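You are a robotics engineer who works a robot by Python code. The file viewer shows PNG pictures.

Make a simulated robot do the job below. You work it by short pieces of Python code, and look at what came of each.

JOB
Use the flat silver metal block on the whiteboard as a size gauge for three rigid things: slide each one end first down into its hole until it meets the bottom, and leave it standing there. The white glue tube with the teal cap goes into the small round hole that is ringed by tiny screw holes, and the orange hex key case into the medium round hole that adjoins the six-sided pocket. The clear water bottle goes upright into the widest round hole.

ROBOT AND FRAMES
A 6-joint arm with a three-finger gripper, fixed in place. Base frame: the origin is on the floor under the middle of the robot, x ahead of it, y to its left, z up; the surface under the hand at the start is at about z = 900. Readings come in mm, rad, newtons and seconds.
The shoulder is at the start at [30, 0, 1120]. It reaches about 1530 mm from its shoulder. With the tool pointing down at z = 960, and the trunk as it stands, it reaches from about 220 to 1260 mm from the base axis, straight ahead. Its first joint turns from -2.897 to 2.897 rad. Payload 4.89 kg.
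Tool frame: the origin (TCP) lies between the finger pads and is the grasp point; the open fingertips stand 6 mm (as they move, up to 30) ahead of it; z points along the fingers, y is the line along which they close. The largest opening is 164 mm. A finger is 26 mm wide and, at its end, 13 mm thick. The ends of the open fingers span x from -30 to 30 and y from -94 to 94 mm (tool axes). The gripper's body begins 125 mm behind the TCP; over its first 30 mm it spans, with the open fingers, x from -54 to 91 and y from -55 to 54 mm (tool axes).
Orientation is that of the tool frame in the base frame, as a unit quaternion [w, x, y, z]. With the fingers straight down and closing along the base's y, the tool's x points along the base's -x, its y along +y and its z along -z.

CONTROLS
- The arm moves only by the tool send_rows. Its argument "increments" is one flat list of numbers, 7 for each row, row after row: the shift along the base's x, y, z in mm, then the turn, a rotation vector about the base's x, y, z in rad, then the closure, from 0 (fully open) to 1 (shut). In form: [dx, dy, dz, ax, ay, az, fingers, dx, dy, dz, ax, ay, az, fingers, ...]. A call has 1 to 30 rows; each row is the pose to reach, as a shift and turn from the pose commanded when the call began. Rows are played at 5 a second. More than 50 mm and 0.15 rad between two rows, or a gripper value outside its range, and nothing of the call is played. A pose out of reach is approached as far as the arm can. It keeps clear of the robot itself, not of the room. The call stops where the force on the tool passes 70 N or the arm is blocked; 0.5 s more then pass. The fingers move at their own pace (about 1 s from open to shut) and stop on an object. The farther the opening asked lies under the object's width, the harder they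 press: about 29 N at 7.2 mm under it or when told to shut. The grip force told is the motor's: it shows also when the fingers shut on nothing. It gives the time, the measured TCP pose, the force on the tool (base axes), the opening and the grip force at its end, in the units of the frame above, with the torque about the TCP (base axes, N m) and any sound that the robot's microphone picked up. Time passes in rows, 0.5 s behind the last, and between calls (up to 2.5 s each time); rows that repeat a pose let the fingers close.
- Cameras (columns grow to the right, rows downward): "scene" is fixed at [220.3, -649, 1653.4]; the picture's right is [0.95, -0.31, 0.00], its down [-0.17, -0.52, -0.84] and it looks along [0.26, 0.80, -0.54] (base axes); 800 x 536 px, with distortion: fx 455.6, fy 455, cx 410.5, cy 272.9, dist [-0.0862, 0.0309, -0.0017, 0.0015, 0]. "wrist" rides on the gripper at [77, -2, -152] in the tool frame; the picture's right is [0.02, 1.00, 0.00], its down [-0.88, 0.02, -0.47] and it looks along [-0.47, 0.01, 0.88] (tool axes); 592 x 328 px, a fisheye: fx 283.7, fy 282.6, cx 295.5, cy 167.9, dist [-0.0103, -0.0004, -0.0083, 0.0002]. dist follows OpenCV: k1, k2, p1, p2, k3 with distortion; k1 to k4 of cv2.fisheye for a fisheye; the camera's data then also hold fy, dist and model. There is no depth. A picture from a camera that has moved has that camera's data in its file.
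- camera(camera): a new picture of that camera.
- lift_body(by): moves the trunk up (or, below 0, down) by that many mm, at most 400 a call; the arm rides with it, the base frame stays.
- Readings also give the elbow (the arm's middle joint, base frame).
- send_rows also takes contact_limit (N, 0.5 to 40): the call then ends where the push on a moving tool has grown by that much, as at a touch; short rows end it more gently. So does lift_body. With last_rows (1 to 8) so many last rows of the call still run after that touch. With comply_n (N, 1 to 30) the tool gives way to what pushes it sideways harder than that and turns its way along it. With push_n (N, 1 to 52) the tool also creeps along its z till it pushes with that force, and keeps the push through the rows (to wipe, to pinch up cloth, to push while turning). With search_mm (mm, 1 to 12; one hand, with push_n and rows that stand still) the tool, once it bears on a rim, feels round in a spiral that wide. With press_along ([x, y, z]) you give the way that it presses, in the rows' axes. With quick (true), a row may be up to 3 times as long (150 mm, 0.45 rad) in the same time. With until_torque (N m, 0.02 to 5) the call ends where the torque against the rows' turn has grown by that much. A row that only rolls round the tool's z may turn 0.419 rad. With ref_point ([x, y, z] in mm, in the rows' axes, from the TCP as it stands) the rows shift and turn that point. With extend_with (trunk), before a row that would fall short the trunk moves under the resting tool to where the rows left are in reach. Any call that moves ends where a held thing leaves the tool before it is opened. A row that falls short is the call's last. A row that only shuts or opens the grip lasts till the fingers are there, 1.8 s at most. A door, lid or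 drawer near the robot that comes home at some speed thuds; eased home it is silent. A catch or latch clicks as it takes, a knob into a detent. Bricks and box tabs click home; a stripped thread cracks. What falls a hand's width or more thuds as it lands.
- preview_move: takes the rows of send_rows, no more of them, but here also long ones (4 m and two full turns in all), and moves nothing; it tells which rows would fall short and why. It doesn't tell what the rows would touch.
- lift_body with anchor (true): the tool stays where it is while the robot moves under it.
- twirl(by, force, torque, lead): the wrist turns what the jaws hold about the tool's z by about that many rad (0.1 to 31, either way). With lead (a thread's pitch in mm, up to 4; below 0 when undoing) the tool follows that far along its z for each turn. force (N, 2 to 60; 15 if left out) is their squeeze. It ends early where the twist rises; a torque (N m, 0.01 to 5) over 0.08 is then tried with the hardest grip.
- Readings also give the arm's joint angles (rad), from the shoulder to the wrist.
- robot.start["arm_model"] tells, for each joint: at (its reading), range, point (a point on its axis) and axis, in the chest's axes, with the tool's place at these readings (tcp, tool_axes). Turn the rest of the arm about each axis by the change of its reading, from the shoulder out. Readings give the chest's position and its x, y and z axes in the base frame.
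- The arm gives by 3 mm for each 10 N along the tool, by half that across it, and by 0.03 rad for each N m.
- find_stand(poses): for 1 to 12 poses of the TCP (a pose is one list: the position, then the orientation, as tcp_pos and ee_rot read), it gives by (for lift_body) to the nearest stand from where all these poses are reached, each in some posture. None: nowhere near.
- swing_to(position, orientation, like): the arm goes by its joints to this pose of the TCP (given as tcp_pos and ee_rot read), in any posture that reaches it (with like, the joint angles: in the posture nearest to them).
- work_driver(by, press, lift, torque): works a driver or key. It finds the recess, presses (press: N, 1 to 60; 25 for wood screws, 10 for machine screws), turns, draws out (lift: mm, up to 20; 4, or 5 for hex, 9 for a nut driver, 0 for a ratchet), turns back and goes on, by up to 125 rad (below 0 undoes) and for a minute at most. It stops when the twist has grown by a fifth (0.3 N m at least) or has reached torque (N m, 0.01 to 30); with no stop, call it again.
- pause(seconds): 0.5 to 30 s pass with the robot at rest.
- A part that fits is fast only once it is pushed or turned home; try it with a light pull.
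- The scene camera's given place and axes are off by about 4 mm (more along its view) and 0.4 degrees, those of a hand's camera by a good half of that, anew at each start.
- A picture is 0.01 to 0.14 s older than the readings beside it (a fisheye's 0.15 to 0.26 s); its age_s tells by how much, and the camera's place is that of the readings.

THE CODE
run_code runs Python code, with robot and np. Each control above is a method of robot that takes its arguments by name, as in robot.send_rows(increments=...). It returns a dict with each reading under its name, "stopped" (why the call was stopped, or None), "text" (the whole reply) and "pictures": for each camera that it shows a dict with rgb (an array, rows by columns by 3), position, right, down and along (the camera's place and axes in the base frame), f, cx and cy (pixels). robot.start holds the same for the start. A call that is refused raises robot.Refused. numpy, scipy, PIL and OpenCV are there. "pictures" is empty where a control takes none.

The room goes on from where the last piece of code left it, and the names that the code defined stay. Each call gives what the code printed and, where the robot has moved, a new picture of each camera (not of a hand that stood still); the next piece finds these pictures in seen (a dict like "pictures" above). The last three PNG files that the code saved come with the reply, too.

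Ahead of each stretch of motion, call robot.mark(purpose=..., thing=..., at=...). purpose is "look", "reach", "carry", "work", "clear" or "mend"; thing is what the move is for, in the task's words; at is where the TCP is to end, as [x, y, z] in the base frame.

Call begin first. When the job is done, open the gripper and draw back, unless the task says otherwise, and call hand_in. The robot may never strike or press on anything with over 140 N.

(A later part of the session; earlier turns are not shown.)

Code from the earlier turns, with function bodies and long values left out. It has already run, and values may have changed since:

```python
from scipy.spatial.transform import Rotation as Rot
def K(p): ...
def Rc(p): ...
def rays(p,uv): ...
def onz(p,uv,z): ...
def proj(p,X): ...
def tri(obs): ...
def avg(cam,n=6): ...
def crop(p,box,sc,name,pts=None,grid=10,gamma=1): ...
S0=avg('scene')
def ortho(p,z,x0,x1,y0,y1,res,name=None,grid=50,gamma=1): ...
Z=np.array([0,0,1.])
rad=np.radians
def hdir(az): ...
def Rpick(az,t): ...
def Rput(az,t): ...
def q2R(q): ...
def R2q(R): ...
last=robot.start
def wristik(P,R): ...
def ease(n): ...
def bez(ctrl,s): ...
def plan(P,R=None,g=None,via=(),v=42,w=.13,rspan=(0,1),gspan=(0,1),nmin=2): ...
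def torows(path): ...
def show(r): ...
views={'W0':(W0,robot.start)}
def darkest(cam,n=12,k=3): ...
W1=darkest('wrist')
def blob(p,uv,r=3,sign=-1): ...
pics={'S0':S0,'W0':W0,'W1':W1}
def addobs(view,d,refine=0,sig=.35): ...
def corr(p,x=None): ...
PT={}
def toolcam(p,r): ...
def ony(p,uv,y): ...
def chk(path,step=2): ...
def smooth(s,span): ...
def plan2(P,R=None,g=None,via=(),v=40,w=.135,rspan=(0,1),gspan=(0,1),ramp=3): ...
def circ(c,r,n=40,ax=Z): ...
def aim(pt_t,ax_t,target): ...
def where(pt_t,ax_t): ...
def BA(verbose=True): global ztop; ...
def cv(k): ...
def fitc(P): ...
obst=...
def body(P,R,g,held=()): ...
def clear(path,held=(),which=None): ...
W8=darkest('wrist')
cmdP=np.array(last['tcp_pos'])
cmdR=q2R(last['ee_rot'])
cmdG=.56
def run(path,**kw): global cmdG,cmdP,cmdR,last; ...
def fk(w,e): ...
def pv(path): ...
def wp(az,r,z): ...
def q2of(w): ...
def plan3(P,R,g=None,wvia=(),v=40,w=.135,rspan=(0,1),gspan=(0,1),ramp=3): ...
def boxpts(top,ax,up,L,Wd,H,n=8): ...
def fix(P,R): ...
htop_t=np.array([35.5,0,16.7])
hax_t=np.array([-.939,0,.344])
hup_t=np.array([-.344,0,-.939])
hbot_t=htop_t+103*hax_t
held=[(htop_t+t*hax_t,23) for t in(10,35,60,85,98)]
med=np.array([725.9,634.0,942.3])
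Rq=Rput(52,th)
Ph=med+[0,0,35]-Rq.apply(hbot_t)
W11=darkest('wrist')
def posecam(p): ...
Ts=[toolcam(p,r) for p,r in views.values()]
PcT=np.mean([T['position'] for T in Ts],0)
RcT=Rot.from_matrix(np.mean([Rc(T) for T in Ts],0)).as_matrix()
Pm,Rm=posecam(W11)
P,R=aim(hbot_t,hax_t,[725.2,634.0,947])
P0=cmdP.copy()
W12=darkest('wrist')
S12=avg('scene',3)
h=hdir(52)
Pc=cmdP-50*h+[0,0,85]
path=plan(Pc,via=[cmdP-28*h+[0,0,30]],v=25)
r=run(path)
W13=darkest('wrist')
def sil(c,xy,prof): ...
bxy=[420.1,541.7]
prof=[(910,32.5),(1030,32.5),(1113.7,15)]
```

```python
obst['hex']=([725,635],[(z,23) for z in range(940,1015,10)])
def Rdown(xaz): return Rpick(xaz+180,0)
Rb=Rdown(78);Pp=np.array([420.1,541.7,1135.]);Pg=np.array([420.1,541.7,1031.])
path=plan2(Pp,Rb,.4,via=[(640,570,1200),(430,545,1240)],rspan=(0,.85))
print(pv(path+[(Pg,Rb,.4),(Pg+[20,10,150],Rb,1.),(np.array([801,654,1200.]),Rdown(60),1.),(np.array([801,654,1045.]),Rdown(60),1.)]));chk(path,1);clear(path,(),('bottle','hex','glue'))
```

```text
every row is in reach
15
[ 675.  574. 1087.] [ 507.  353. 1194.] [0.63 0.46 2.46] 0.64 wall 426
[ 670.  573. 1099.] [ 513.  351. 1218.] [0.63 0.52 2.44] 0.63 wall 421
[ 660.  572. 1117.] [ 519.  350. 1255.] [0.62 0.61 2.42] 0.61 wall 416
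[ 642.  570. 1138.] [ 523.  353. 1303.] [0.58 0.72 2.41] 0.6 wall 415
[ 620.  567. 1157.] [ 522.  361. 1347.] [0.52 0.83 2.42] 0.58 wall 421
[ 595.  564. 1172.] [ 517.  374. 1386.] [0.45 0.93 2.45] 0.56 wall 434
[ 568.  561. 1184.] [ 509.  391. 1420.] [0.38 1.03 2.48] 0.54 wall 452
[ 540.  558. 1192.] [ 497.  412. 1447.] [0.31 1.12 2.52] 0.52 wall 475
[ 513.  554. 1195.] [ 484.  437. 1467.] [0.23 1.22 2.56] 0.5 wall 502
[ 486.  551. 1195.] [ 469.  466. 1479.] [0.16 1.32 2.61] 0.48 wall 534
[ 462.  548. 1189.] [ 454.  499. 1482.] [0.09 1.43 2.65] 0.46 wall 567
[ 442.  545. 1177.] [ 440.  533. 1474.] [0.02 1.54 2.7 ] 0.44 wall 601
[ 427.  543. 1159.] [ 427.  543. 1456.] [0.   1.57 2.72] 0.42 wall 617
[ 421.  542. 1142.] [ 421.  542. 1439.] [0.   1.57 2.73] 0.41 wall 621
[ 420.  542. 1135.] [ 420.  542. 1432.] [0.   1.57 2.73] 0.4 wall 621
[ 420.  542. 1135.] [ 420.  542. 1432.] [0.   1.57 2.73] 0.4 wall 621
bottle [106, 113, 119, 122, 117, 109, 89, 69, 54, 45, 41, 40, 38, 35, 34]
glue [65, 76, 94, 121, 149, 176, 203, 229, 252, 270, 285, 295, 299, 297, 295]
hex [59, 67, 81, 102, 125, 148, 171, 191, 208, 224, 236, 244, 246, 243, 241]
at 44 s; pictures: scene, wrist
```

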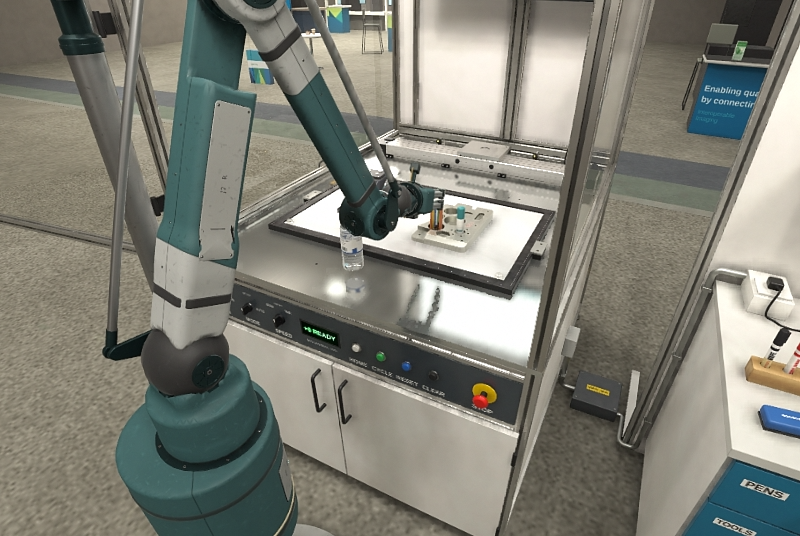

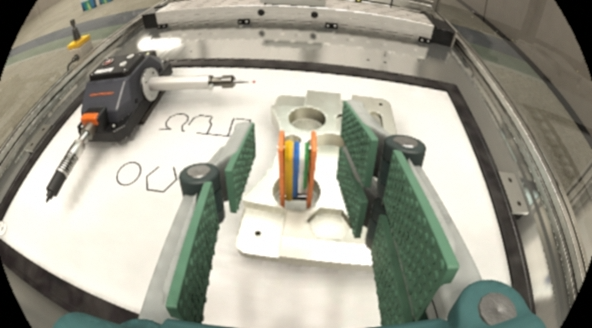

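```python
robot.mark(purpose="reach",thing="clear water bottle",at=list(map(float,Pg)))
r=run(path)
W14=darkest('wrist');views['W14']=(W14,r);print(posecam(W14)[0])
crop(W14,(215,50,385,200),6,'a.png',pts=sil(corr(W14),bxy,prof))
```

```text
time: 47.7
tcp_pos: [420.7, 541.1, 1134.8]
ee_rot: [-0.001, 0.775, 0.632, 0.002]
wrist_force: [-0.1, 0.4, 1.0]
ft_torque: [0.04, -0.01, 0.02]
finger_gap: 98.5
finger_force: 0.0
joint angles: [-0.946, 0.155, 0.0, 2.093, 0.0, 1.567, 2.721]
err [ 0.6 -0.6 -0.2] [ 0.004 -0.002  0.007]
[ 420.223  539.665 1135.488]
at 48 s; pictures: scene, wrist, a.png
```

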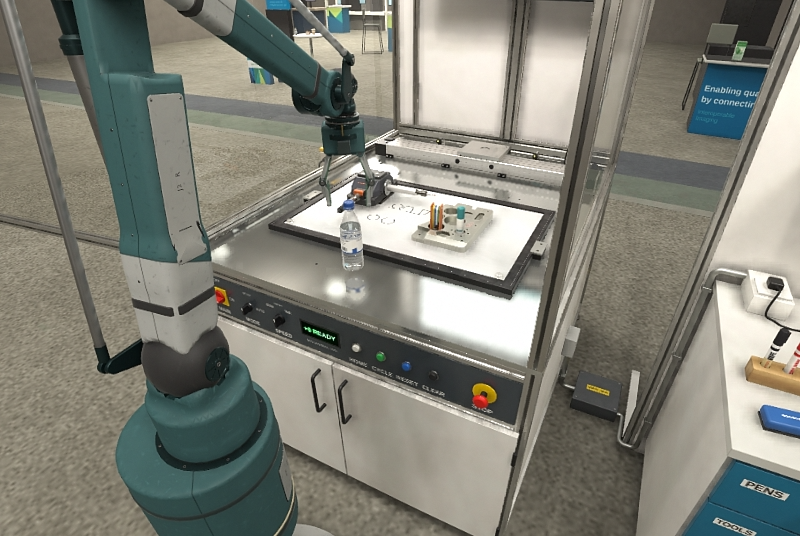

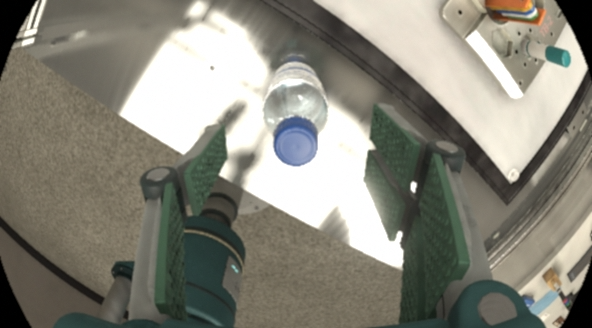

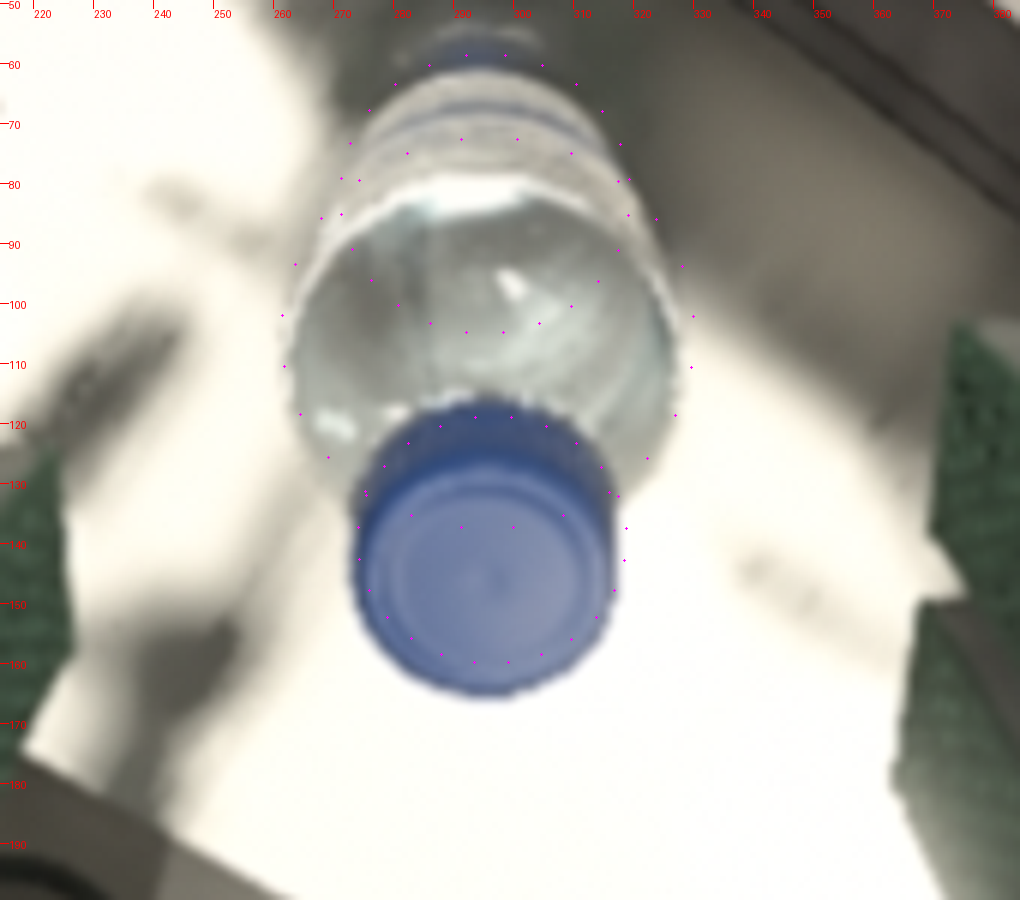

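```python
TC=dict(corr(W14));TC['position']=PcT;TC['right'],TC['down'],TC['along']=RcT.T
print('cap',onz(TC,(295,145.7),21.3),'r',np.linalg.norm(onz(TC,(273.3,145.7),21.3)-onz(TC,(317.3,145.7),21.3))/2)
print('shoulder',fitc(onz(TC,[(263,108),(268,92),(280,81),(295,78),(311,82),(322,92),(327.5,108),(324,123),(266,123)],95)))
print('thumb',ony(TC,(224.5,125.5),-49.25),ony(TC,(227,158.5),-49.25),'pair',ony(TC,(372.5,103),49.25),ony(TC,(368.5,137.5),49.25),ony(TC,(367,149),49.25),ony(TC,(362.5,180),49.25))
pics['W14']=W14
print(proj(corr(W14),[PT[k] for k in 'ABGI']))
crop(W14,(430,0,592,110),6,'a.png',pts=proj(corr(W14),[PT[k] for k in 'ABCDEFGI']))
```

```text
cap [-2.038 -1.518 21.3  ] r 14.830517256706704
shoulder (array([ 1.144, -1.391, 29.585]), array([-0.4, -0.1,  0.4,  0. , -0. , -0.2, -0. ,  0.1,  0.2]))
thumb [ 11.517 -49.25   23.617] [-12.739 -49.25   22.115] pair [28.803 49.25  24.937] [ 3.96  49.25  24.578] [-4.809 49.25  24.47 ] [-30.243  49.25   24.321]
[[524.276  62.825]
 [515.8    49.937]
 [519.58   81.575]
 [459.407  10.322]]
at 48 s; pictures: a.png
```

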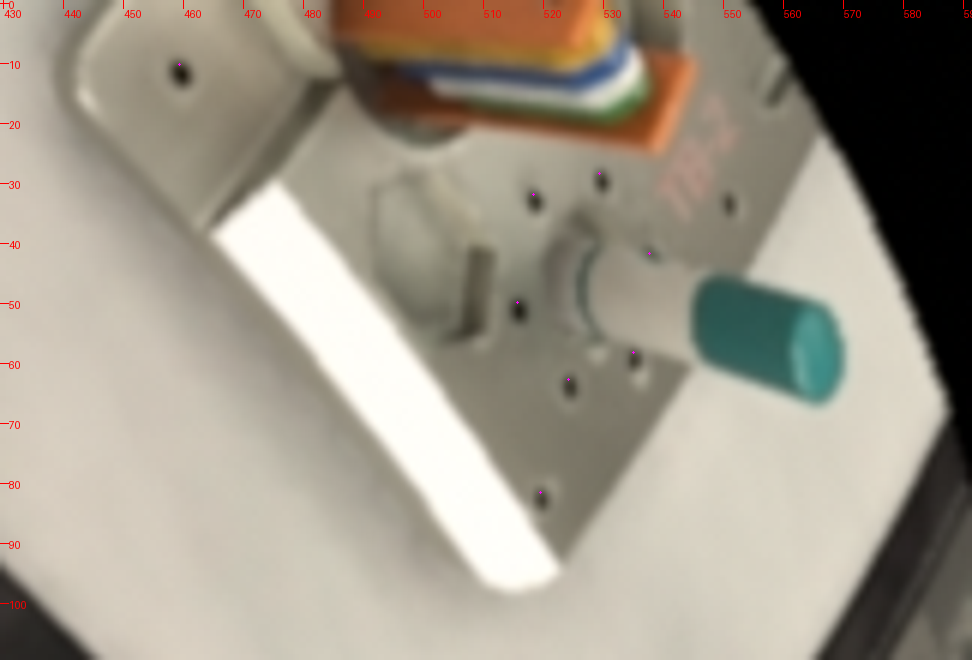

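```python
Pg=cmdP+Rb.apply([-1,-1.3,0])-[0,0,104]
r=run(plan(Pg,g=.48,v=28))
W15=darkest('wrist',4,2);views['W15']=(W15,r)
r=run([(cmdP,cmdR,.58),(cmdP,cmdR,.68)])
W16=darkest('wrist');views['W16']=(W16,r);S16=avg('scene',3)
crop(W15,(195,50,405,328),4,'a.png');crop(W16,(195,50,405,328),4,'b.png');crop(S16,(305,150,395,280),7,'c.png')
```

```text
time: 49.2
tcp_pos: [416.6, 541.0, 1030.4]
ee_rot: [-0.002, 0.776, 0.631, 0.003]
wrist_force: [-0.4, -0.1, 0.3]
ft_torque: [0.02, 0.03, 0.0]
finger_gap: 85.1
finger_force: 0.0
joint angles: [-0.948, 0.264, 0.0, 2.3, 0.0, 1.564, 2.724]
err [-2.02   0.008 -0.6  ] [ 0.007 -0.002  0.004]
time: 50.3
tcp_pos: [416.8, 540.9, 1030.7]
ee_rot: [-0.002, 0.776, 0.631, 0.003]
wrist_force: [-0.3, -0.2, 0.4]
mean force: [0.04, -0.11, -0.02]
ft_torque: [-0.05, 0.06, 0.03]
finger_gap: 59.7
finger_force: 21.1
joint angles: [-0.948, 0.264, 0.0, 2.299, 0.0, 1.564, 2.723]
err [-1.82  -0.092 -0.3  ] [ 0.007 -0.002  0.004]
[126, 126, 126]
at 50 s; pictures: scene, wrist, a.png, b.png, c.png
```

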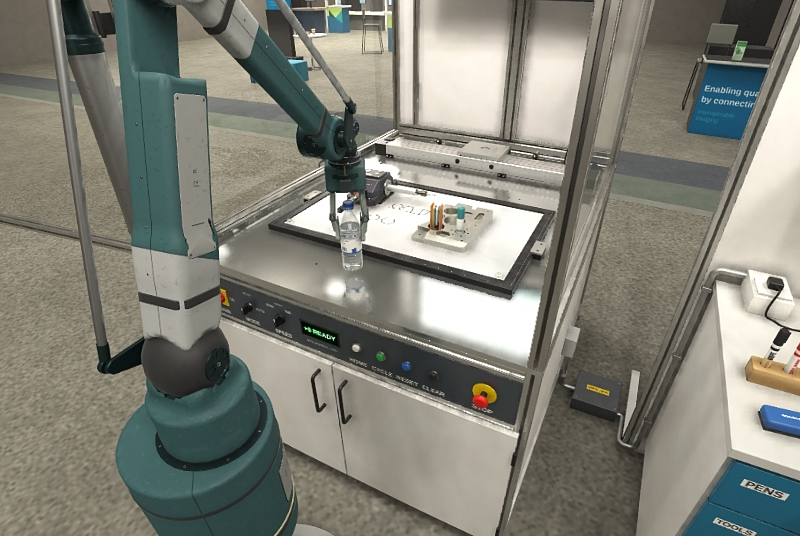

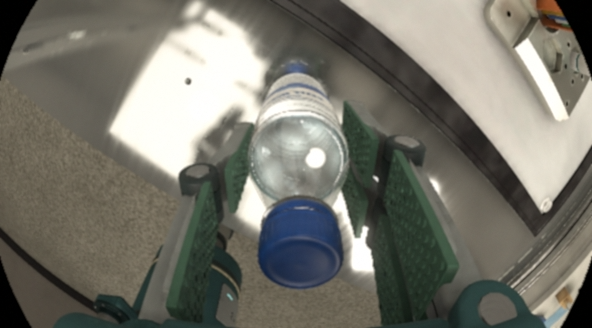

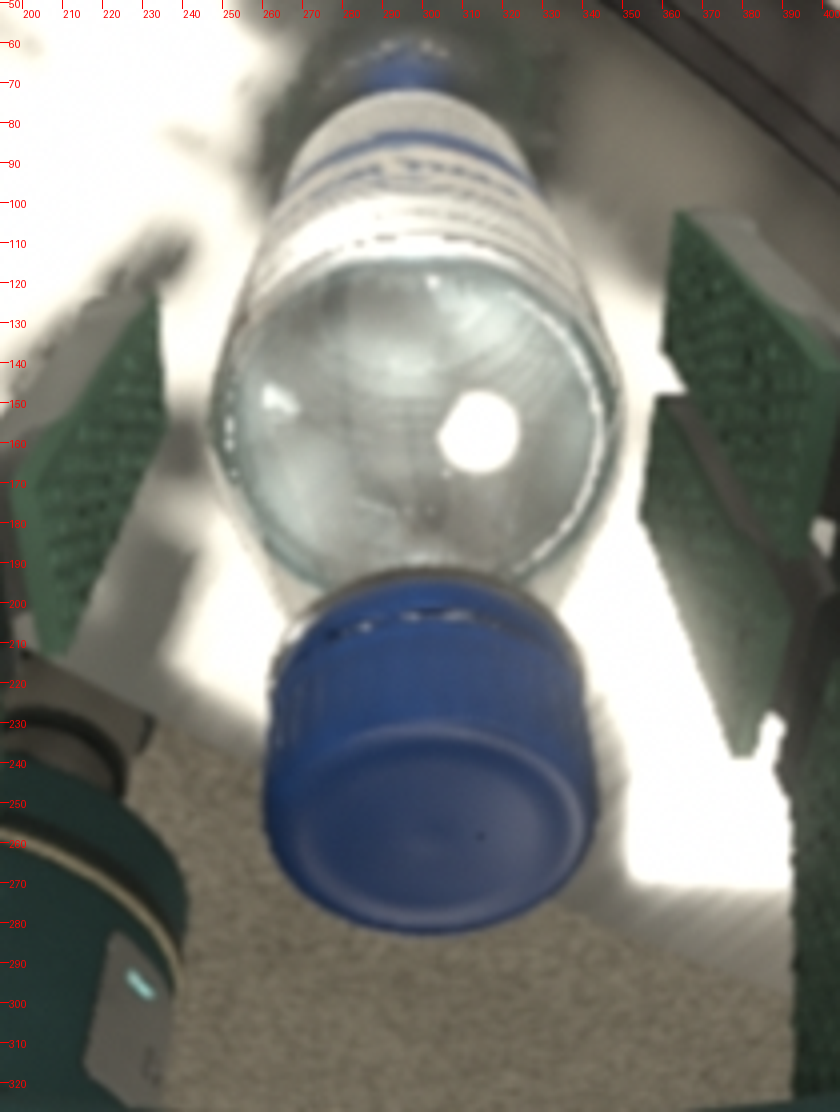

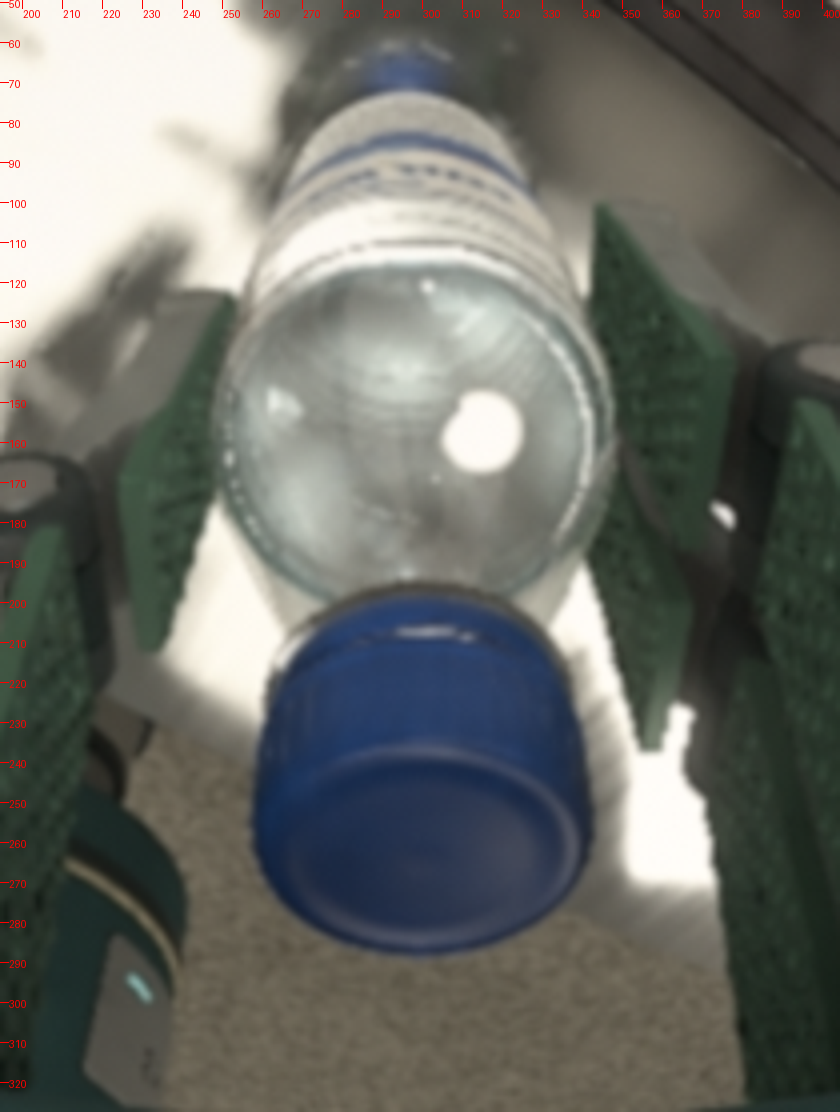

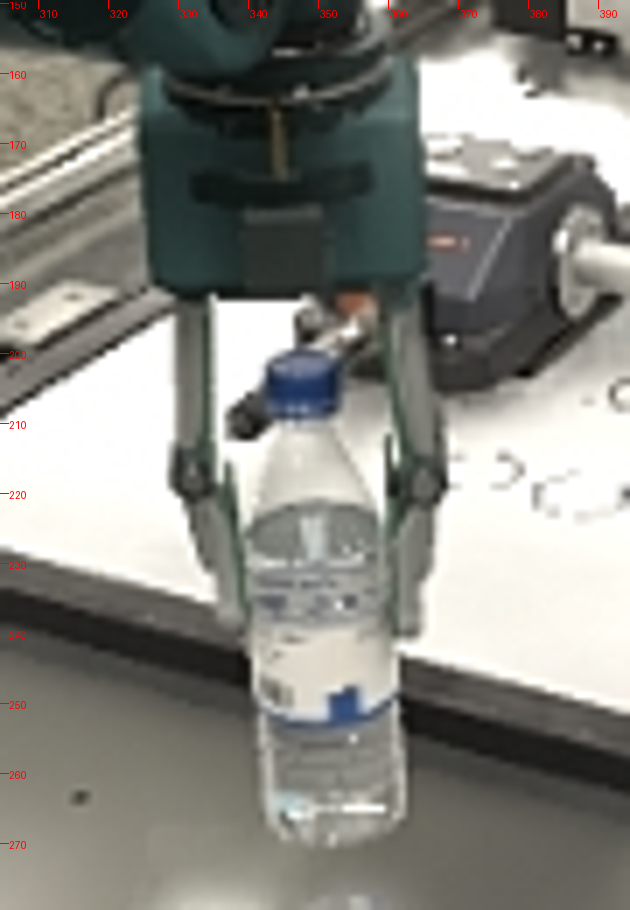

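```python
print('dot',tri([(corr(S16),(316,263.3)),(corr(W16),(188.3,81.3)),(corr(W14),(212,67.5))]))
crop(W16,(170,63,206,99),16,'a.png')
dn=q2R(last['ee_rot']).inv().apply(-Z)
capz=1030.5-1113.7
c15=fitc(onz(TC,[(301,230),(300,283.3),(260.3,252),(343.8,252),(272,274),(331,274)],capz+1));c16=fitc(onz(TC,[(300,235),(299,288.3),(257.8,257),(342.8,257),(270,279),(330,279)],capz+1));print(c15,c16)
bbot_t=np.r_[c15[0][:2],capz]+213.7*dn+[0,-.5,0];bcap_t=np.r_[c16[0][:2],capz];bax_t=(bbot_t-bcap_t)/np.linalg.norm(bbot_t-bcap_t);print(dn,bbot_t,bcap_t,bax_t)
print('big',fitc(onz(cv('W7'),[(261.5,166),(266,158),(273,154),(280,152),(309,156.5),(317,166.5),(313,175),(307,179),(265,174)],ztop)))
print('big8',fitc(onz(cv('W8'),[(495,208),(498,215.5),(505,218),(514,215),(522,207),(527,197),(525,189),(498,198),(505,190)],ztop)))
big=np.array([801.,654.7,942.3])
Rq=Rdown(60);Rq=Rot.from_rotvec(np.cross(Rq.apply(bax_t),-Z))*Rq
Ph=big+[0,0,105]-Rq.apply(bbot_t)
path=plan2(Ph,Rq,.72,via=[cmdP+[0,0,170],(600,595,1215),Ph+[-10,0,40]],rspan=(.1,1),gspan=(0,.01),v=34,ramp=4)
held=[(bbot_t-t*bax_t,32) for t in(10,40,70,100)]
print(len(path),pv(path+[(Ph-[0,0,135],Rq,.72)]));print([(P+R.apply(bbot_t)).round().astype(int).tolist() for P,R,g in path])
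clear(path+[(Ph-[0,0,127],Rq,.63),(Ph-[0,0,127],Rq,.5)],held,('hex','glue'))
```

```text
dot (array([311.176, 586.684, 900.659]), [0.1, 0.8, 0.9])
(array([-0.325,  0.843, 14.693]), array([-0.6, -0. ,  0.6,  0.5, -0.3, -0.2])) (array([-3.153,  0.306, 15.243]), array([-0.6,  0. ,  0.6,  0.5, -0.3, -0.2]))
[-0.007 -0.001  1.   ] [ -1.859   0.197 130.494] [ -3.153   0.306 -83.2  ] [ 0.006 -0.001  1.   ]
big (array([801.184, 654.094,  36.29 ]), array([ 0.6,  0.6, -0.1, -0.6, -0.6,  1.1,  0.1, -0.6, -0.6]))
big8 (array([798.315, 655.816,  38.085]), array([-1.5, -1.5,  0.9,  1.8, -0.7, -0. , -1.4,  0.6,  1.8]))
19 every row is in reach
[[418, 539, 906], [419, 539, 918], [422, 540, 937], [430, 542, 962], [446, 547, 991], [469, 554, 1015], [496, 562, 1033], [525, 571, 1047], [556, 581, 1058], [587, 590, 1065], [619, 600, 1070], [651, 610, 1073], [683, 620, 1075], [716, 630, 1074], [748, 640, 1071], [773, 647, 1066], [790, 652, 1059], [799, 654, 1052], [801, 655, 1047]]
glue [301, 302, 301, 298, 289, 274, 248, 221, 193, 165, 138, 113, 90, 72, 59, 54, 53, 51, 49, 36, 36]
hex [242, 242, 242, 239, 231, 214, 187, 160, 131, 103, 76, 51, 31, 19, 19, 27, 34, 37, 36, 10, 9]
at 50 s; pictures: scene, wrist, a.png
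```

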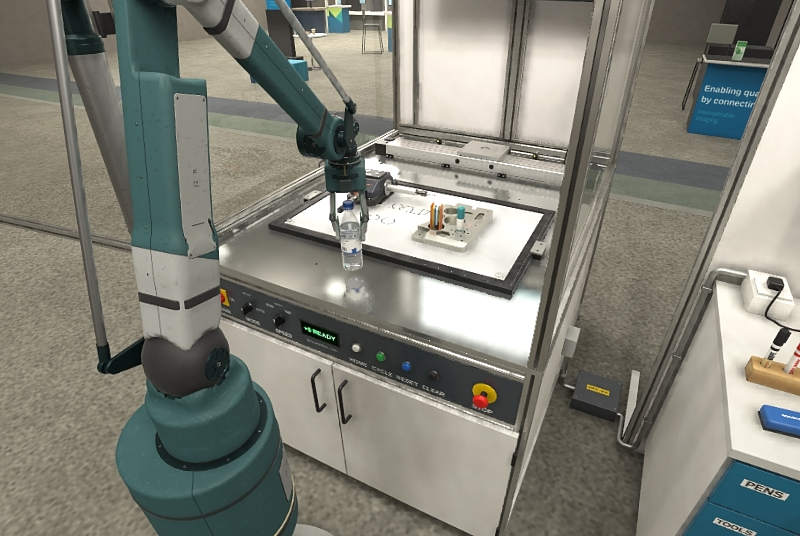

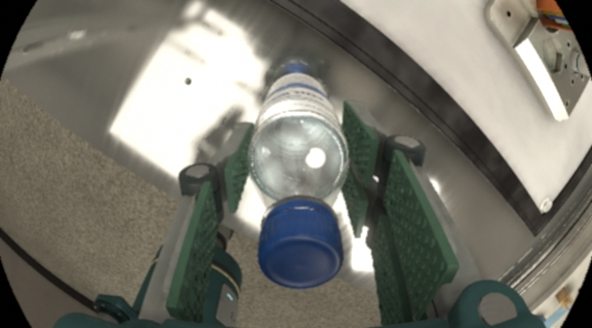

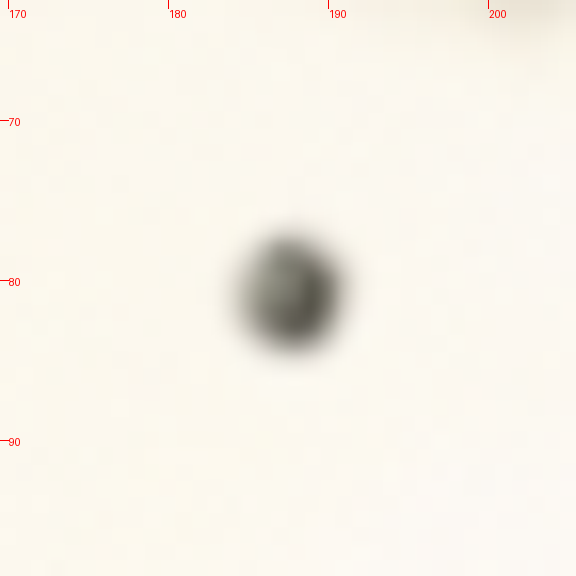

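```python
robot.mark(purpose="carry",thing="clear water bottle",at=list(map(float,Ph-[0,0,127])))
r=run(path)
W17=darkest('wrist');views['W17']=(W17,r);S17=avg('scene',3)
Pm,Rm=posecam(W17);print(Pm+Rm.apply(bbot_t),Rm.apply(bax_t),where(bbot_t,bax_t))
crop(W17,(195,10,405,300),4,'a.png',pts=proj(corr(W17),np.r_[circ(big,36.3),[PT[k] for k in 'CDEHJ']]))
bb,ba=where(bbot_t,bax_t)
crop(S17,(410,110,500,255),7,'b.png',pts=proj(corr(S17),np.r_[circ(big,36.3,20),circ(bb-10*ba,31,16)]))
```

```text
time: 54.5
tcp_pos: [802.2, 656.9, 1177.8]
ee_rot: [0.002, 0.866, 0.501, -0.003]
wrist_force: [0.6, 0.3, -4.7]
ft_torque: [-0.03, 0.04, 0.02]
finger_gap: 58.8
finger_force: 26.8
joint angles: [-0.707, 0.691, 0.0, 1.758, -0.003, 1.578, 2.801]
err [ 0.104 -0.226  0.019] [-0.001  0.001  0.002]
[126, 126, 126]
[ 800.857  653.659 1046.137] [-0.001 -0.001 -1.   ] (array([ 801.028,  654.347, 1047.322]), array([-0.001, -0.001, -1.   ]))
at 54 s; pictures: scene, wrist, a.png, b.png
```

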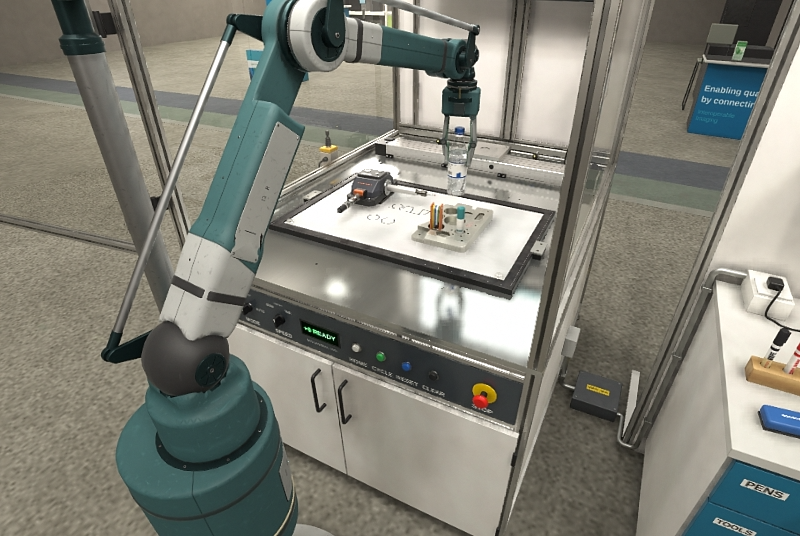

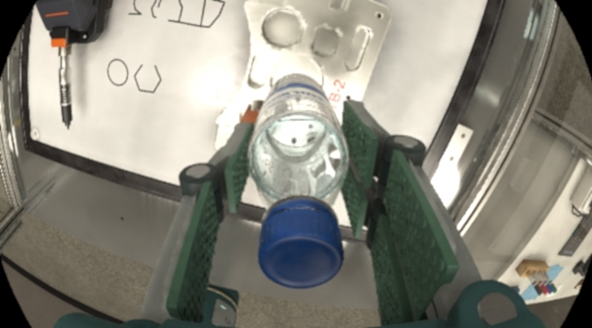

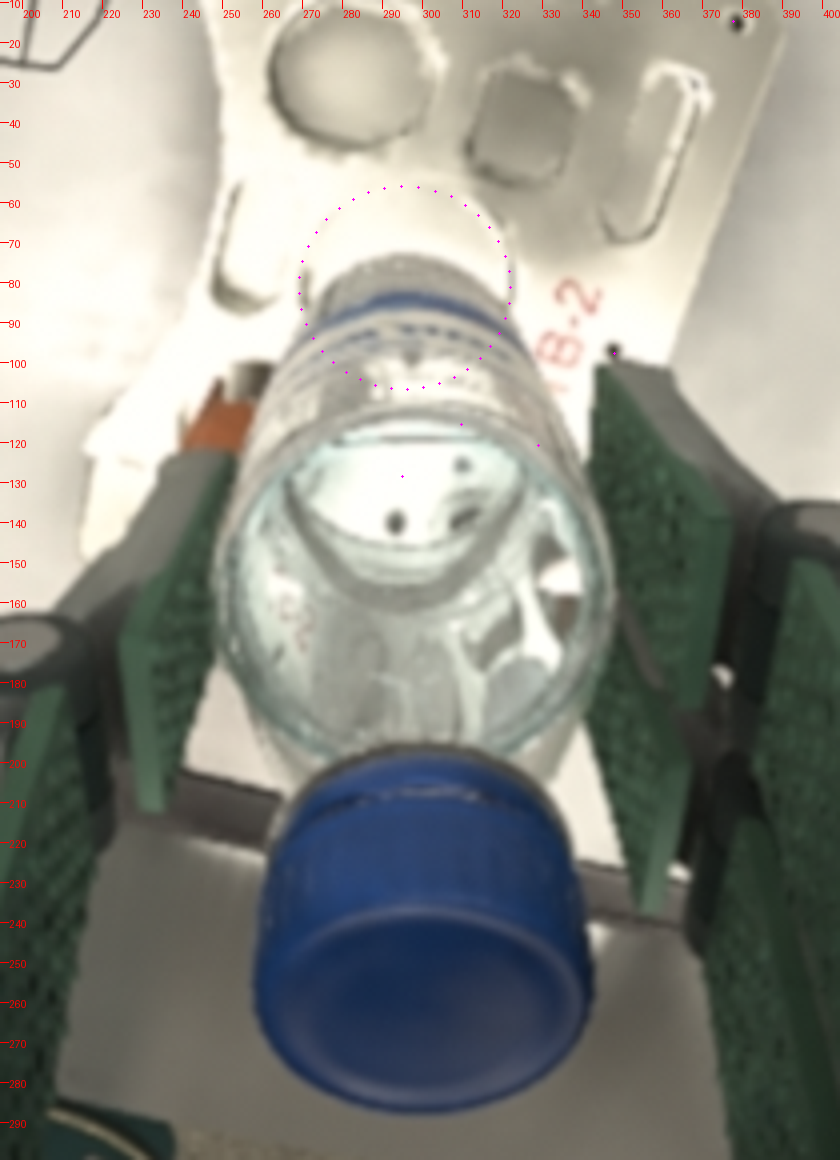

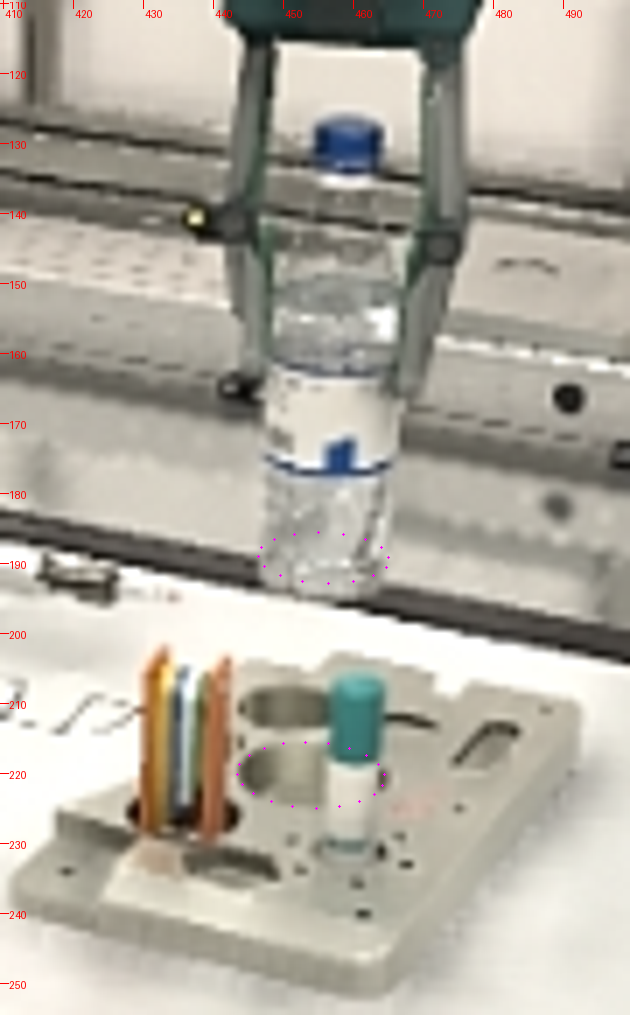

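```python
r=run(plan(cmdP-[0,0,99],v=24));bb,ba=where(bbot_t,bax_t);print(bb,ba)
W18=darkest('wrist',6,2);Pm,Rm=posecam(W18);print(Pm+Rm.apply(bbot_t))
off=big[:2]-(bb[:2]+(Pm+Rm.apply(bbot_t))[:2])/2;print('off',off)
if np.linalg.norm(off)<3:
    P0=cmdP.copy();r=run([(P0-[0,0,3.*(i+1)],cmdR,cmdG) for i in range(14)],contact_limit=7);print(where(bbot_t,bax_t))
W19=darkest('wrist');S19=avg('scene',3)
crop(W18,(225,20,375,140),6,'a.png',pts=proj(corr(W18),circ(big,36.3)))
crop(W19,(195,10,405,300),4,'b.png')
crop(S19,(410,140,500,255),8,'c.png')
print([(d,proj(cv('W7'),big+36.3*hdir(120)-[0,0,d]).round(1),proj(corr(W13),big+36.3*hdir(50)-[0,0,d]).round(1)) for d in(0,18,21,24)])
```

```text
time: 56.2
tcp_pos: [802.4, 656.8, 1078.1]
ee_rot: [0.002, 0.866, 0.5, -0.001]
wrist_force: [-0.8, -0.2, -4.7]
ft_torque: [0.0, -0.02, -0.03]
finger_gap: 58.8
finger_force: 27.0
joint angles: [-0.705, 0.737, 0.0, 1.911, -0.003, 1.574, 2.8]
err [ 0.304 -0.326 -0.681] [ 0.001 -0.003  0.   ]
[801.676 654.509 947.614] [ 0.003  0.001 -1.   ]
[801.29  652.262 948.5  ]
off [-0.483  1.314]
time: 59.0
tcp_pos: [801.3, 656.1, 1052.1]
ee_rot: [0.003, 0.866, 0.5, 0.0]
wrist_force: [0.4, 0.6, -2.2]
ft_torque: [0.1, -0.03, -0.02]
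finger_gap: 58.8
finger_force: 27.3
joint angles: [-0.707, 0.754, 0.0, 1.951, -0.003, 1.574, 2.8]
stopped in row 12: the force on the tool changed by as much as was asked; the commanded pose now lies on the row's line, as far along as the tool got
err [0. 0. 0.] [0. 0. 0.]
(array([800.933, 653.714, 921.615]), array([ 0.006,  0.   , -1.   ]))
[126, 126, 126]
[(0, array([[271. , 154.6]]), array([[329.6, 134.8]])), (18, array([[271.4, 164.8]]), array([[328.3, 144. ]])), (21, array([[271.5, 166.4]]), array([[328.1, 145.5]])), (24, array([[271.5, 168. ]]), array([[327.9, 147. ]]))]
at 59 s; pictures: scene, wrist, a.png, b.png, c.png
```

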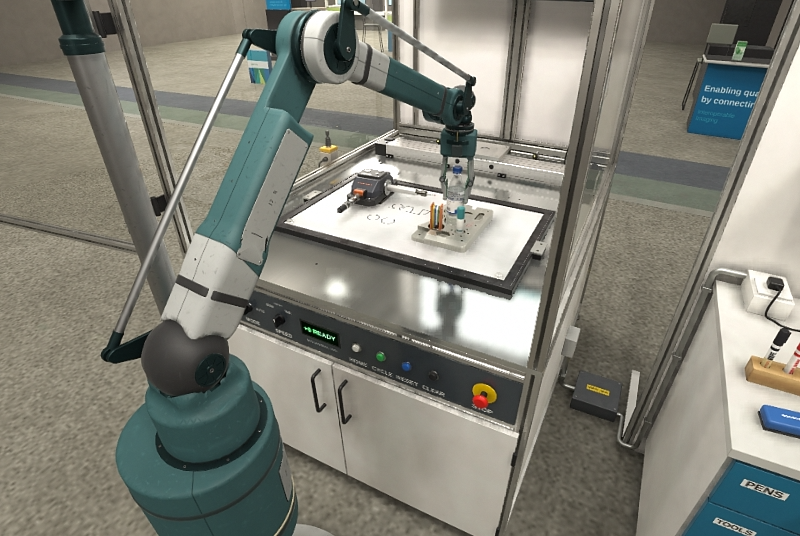

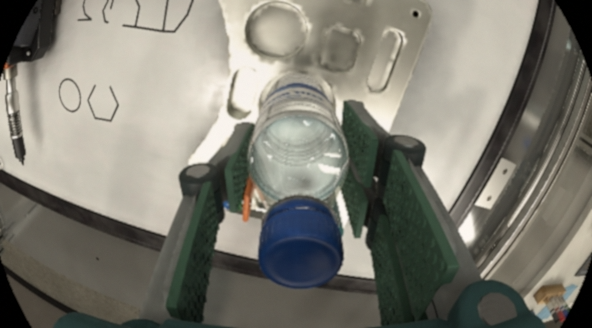

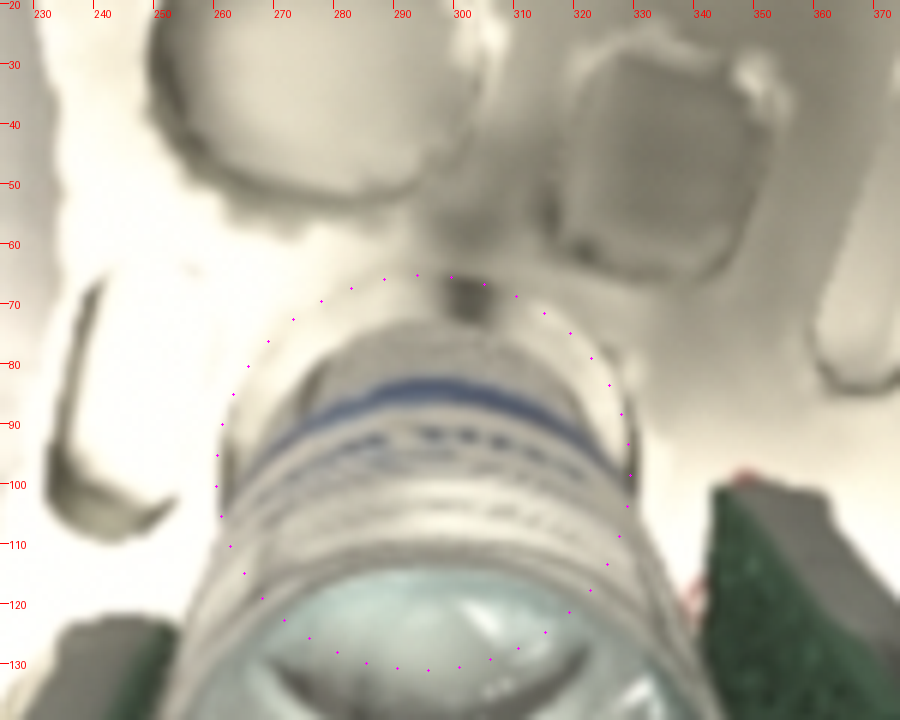

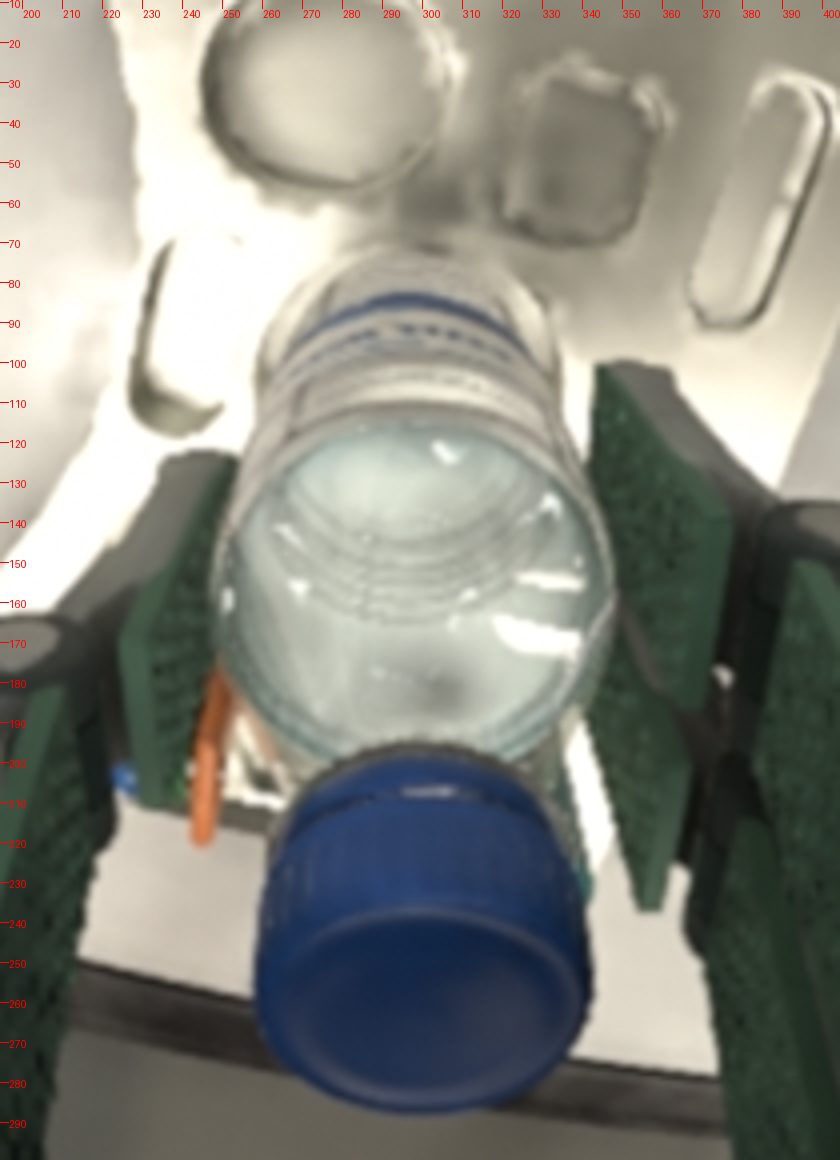

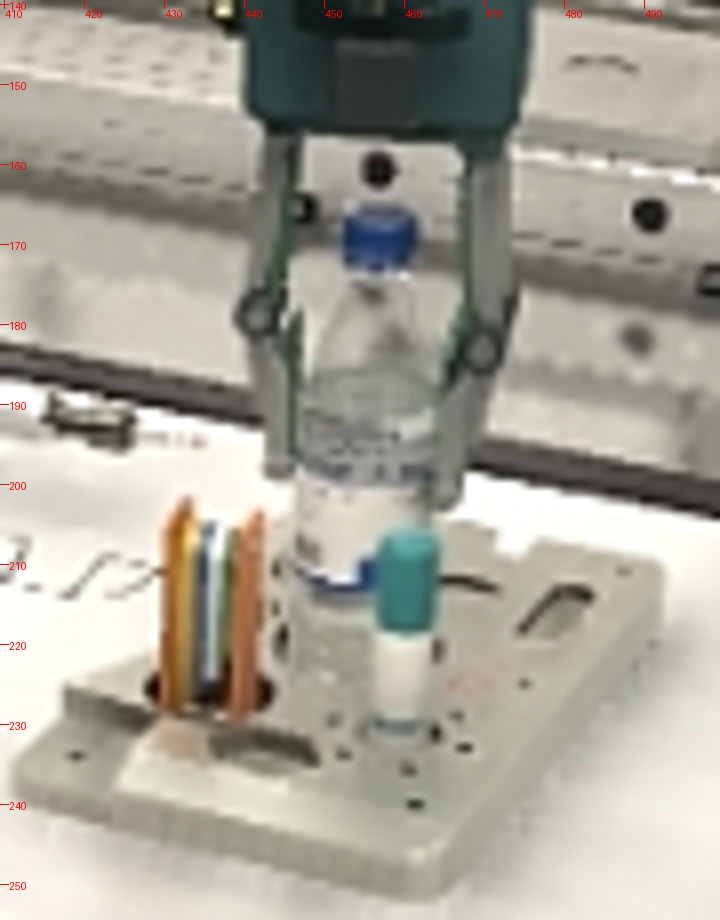

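```python
Pc=cmdP+[-45,-40,205]
robot.mark(purpose="clear",thing="clear water bottle",at=list(map(float,Pc)))
r=run([(cmdP,cmdR,.6),(cmdP,cmdR,.48)])
path=plan2(Pc,g=0.,via=[cmdP+[0,0,120],cmdP+[0,0,190]],gspan=(.2,1),v=30)
r=run(path)
W20=darkest('wrist');S20=avg('scene',4)
crop(W20,(195,20,405,200),5,'a.png')
cs=corr(S20)
crop(S20,(400,150,505,260),9,'b.png',pts=proj(cs,[(801,654.7,921.6+213.7),(786.8,574,935+95.5)]+[PT[k] for k in 'GHIJ']))
d=np.abs(S20['rgb'].astype(int)-S0['rgb']).max(2).clip(0,85).astype(np.uint8)*3
crop(np.dstack([d]*3),(180,100,620,440),2,'c.png',grid=50)
```

```text
time: 60.4
tcp_pos: [801.3, 656.1, 1052.1]
ee_rot: [0.003, 0.866, 0.5, 0.0]
wrist_force: [0.1, -0.3, 0.4]
mean force: [-0.02, -0.05, -0.32]
ft_torque: [-0.03, -0.03, 0.01]
finger_gap: 84.8
finger_force: 0.1
joint angles: [-0.707, 0.754, 0.0, 1.951, -0.003, 1.573, 2.8]
err [0. 0. 0.] [0. 0. 0.]
time: 63.1
tcp_pos: [757.6, 614.6, 1255.3]
ee_rot: [0.002, 0.866, 0.501, 0.002]
wrist_force: [-0.9, 0.1, 0.4]
ft_torque: [-0.04, -0.01, -0.04]
finger_gap: 164.1
finger_force: 0.0
joint angles: [-0.703, 0.55, 0.0, 1.703, -0.003, 1.571, 2.796]
err [ 1.3 -1.5 -1.8] [ 0.004 -0.002  0.002]
[126, 126, 126, 126]
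at 63 s; pictures: scene, wrist, a.png, b.png, c.png
```

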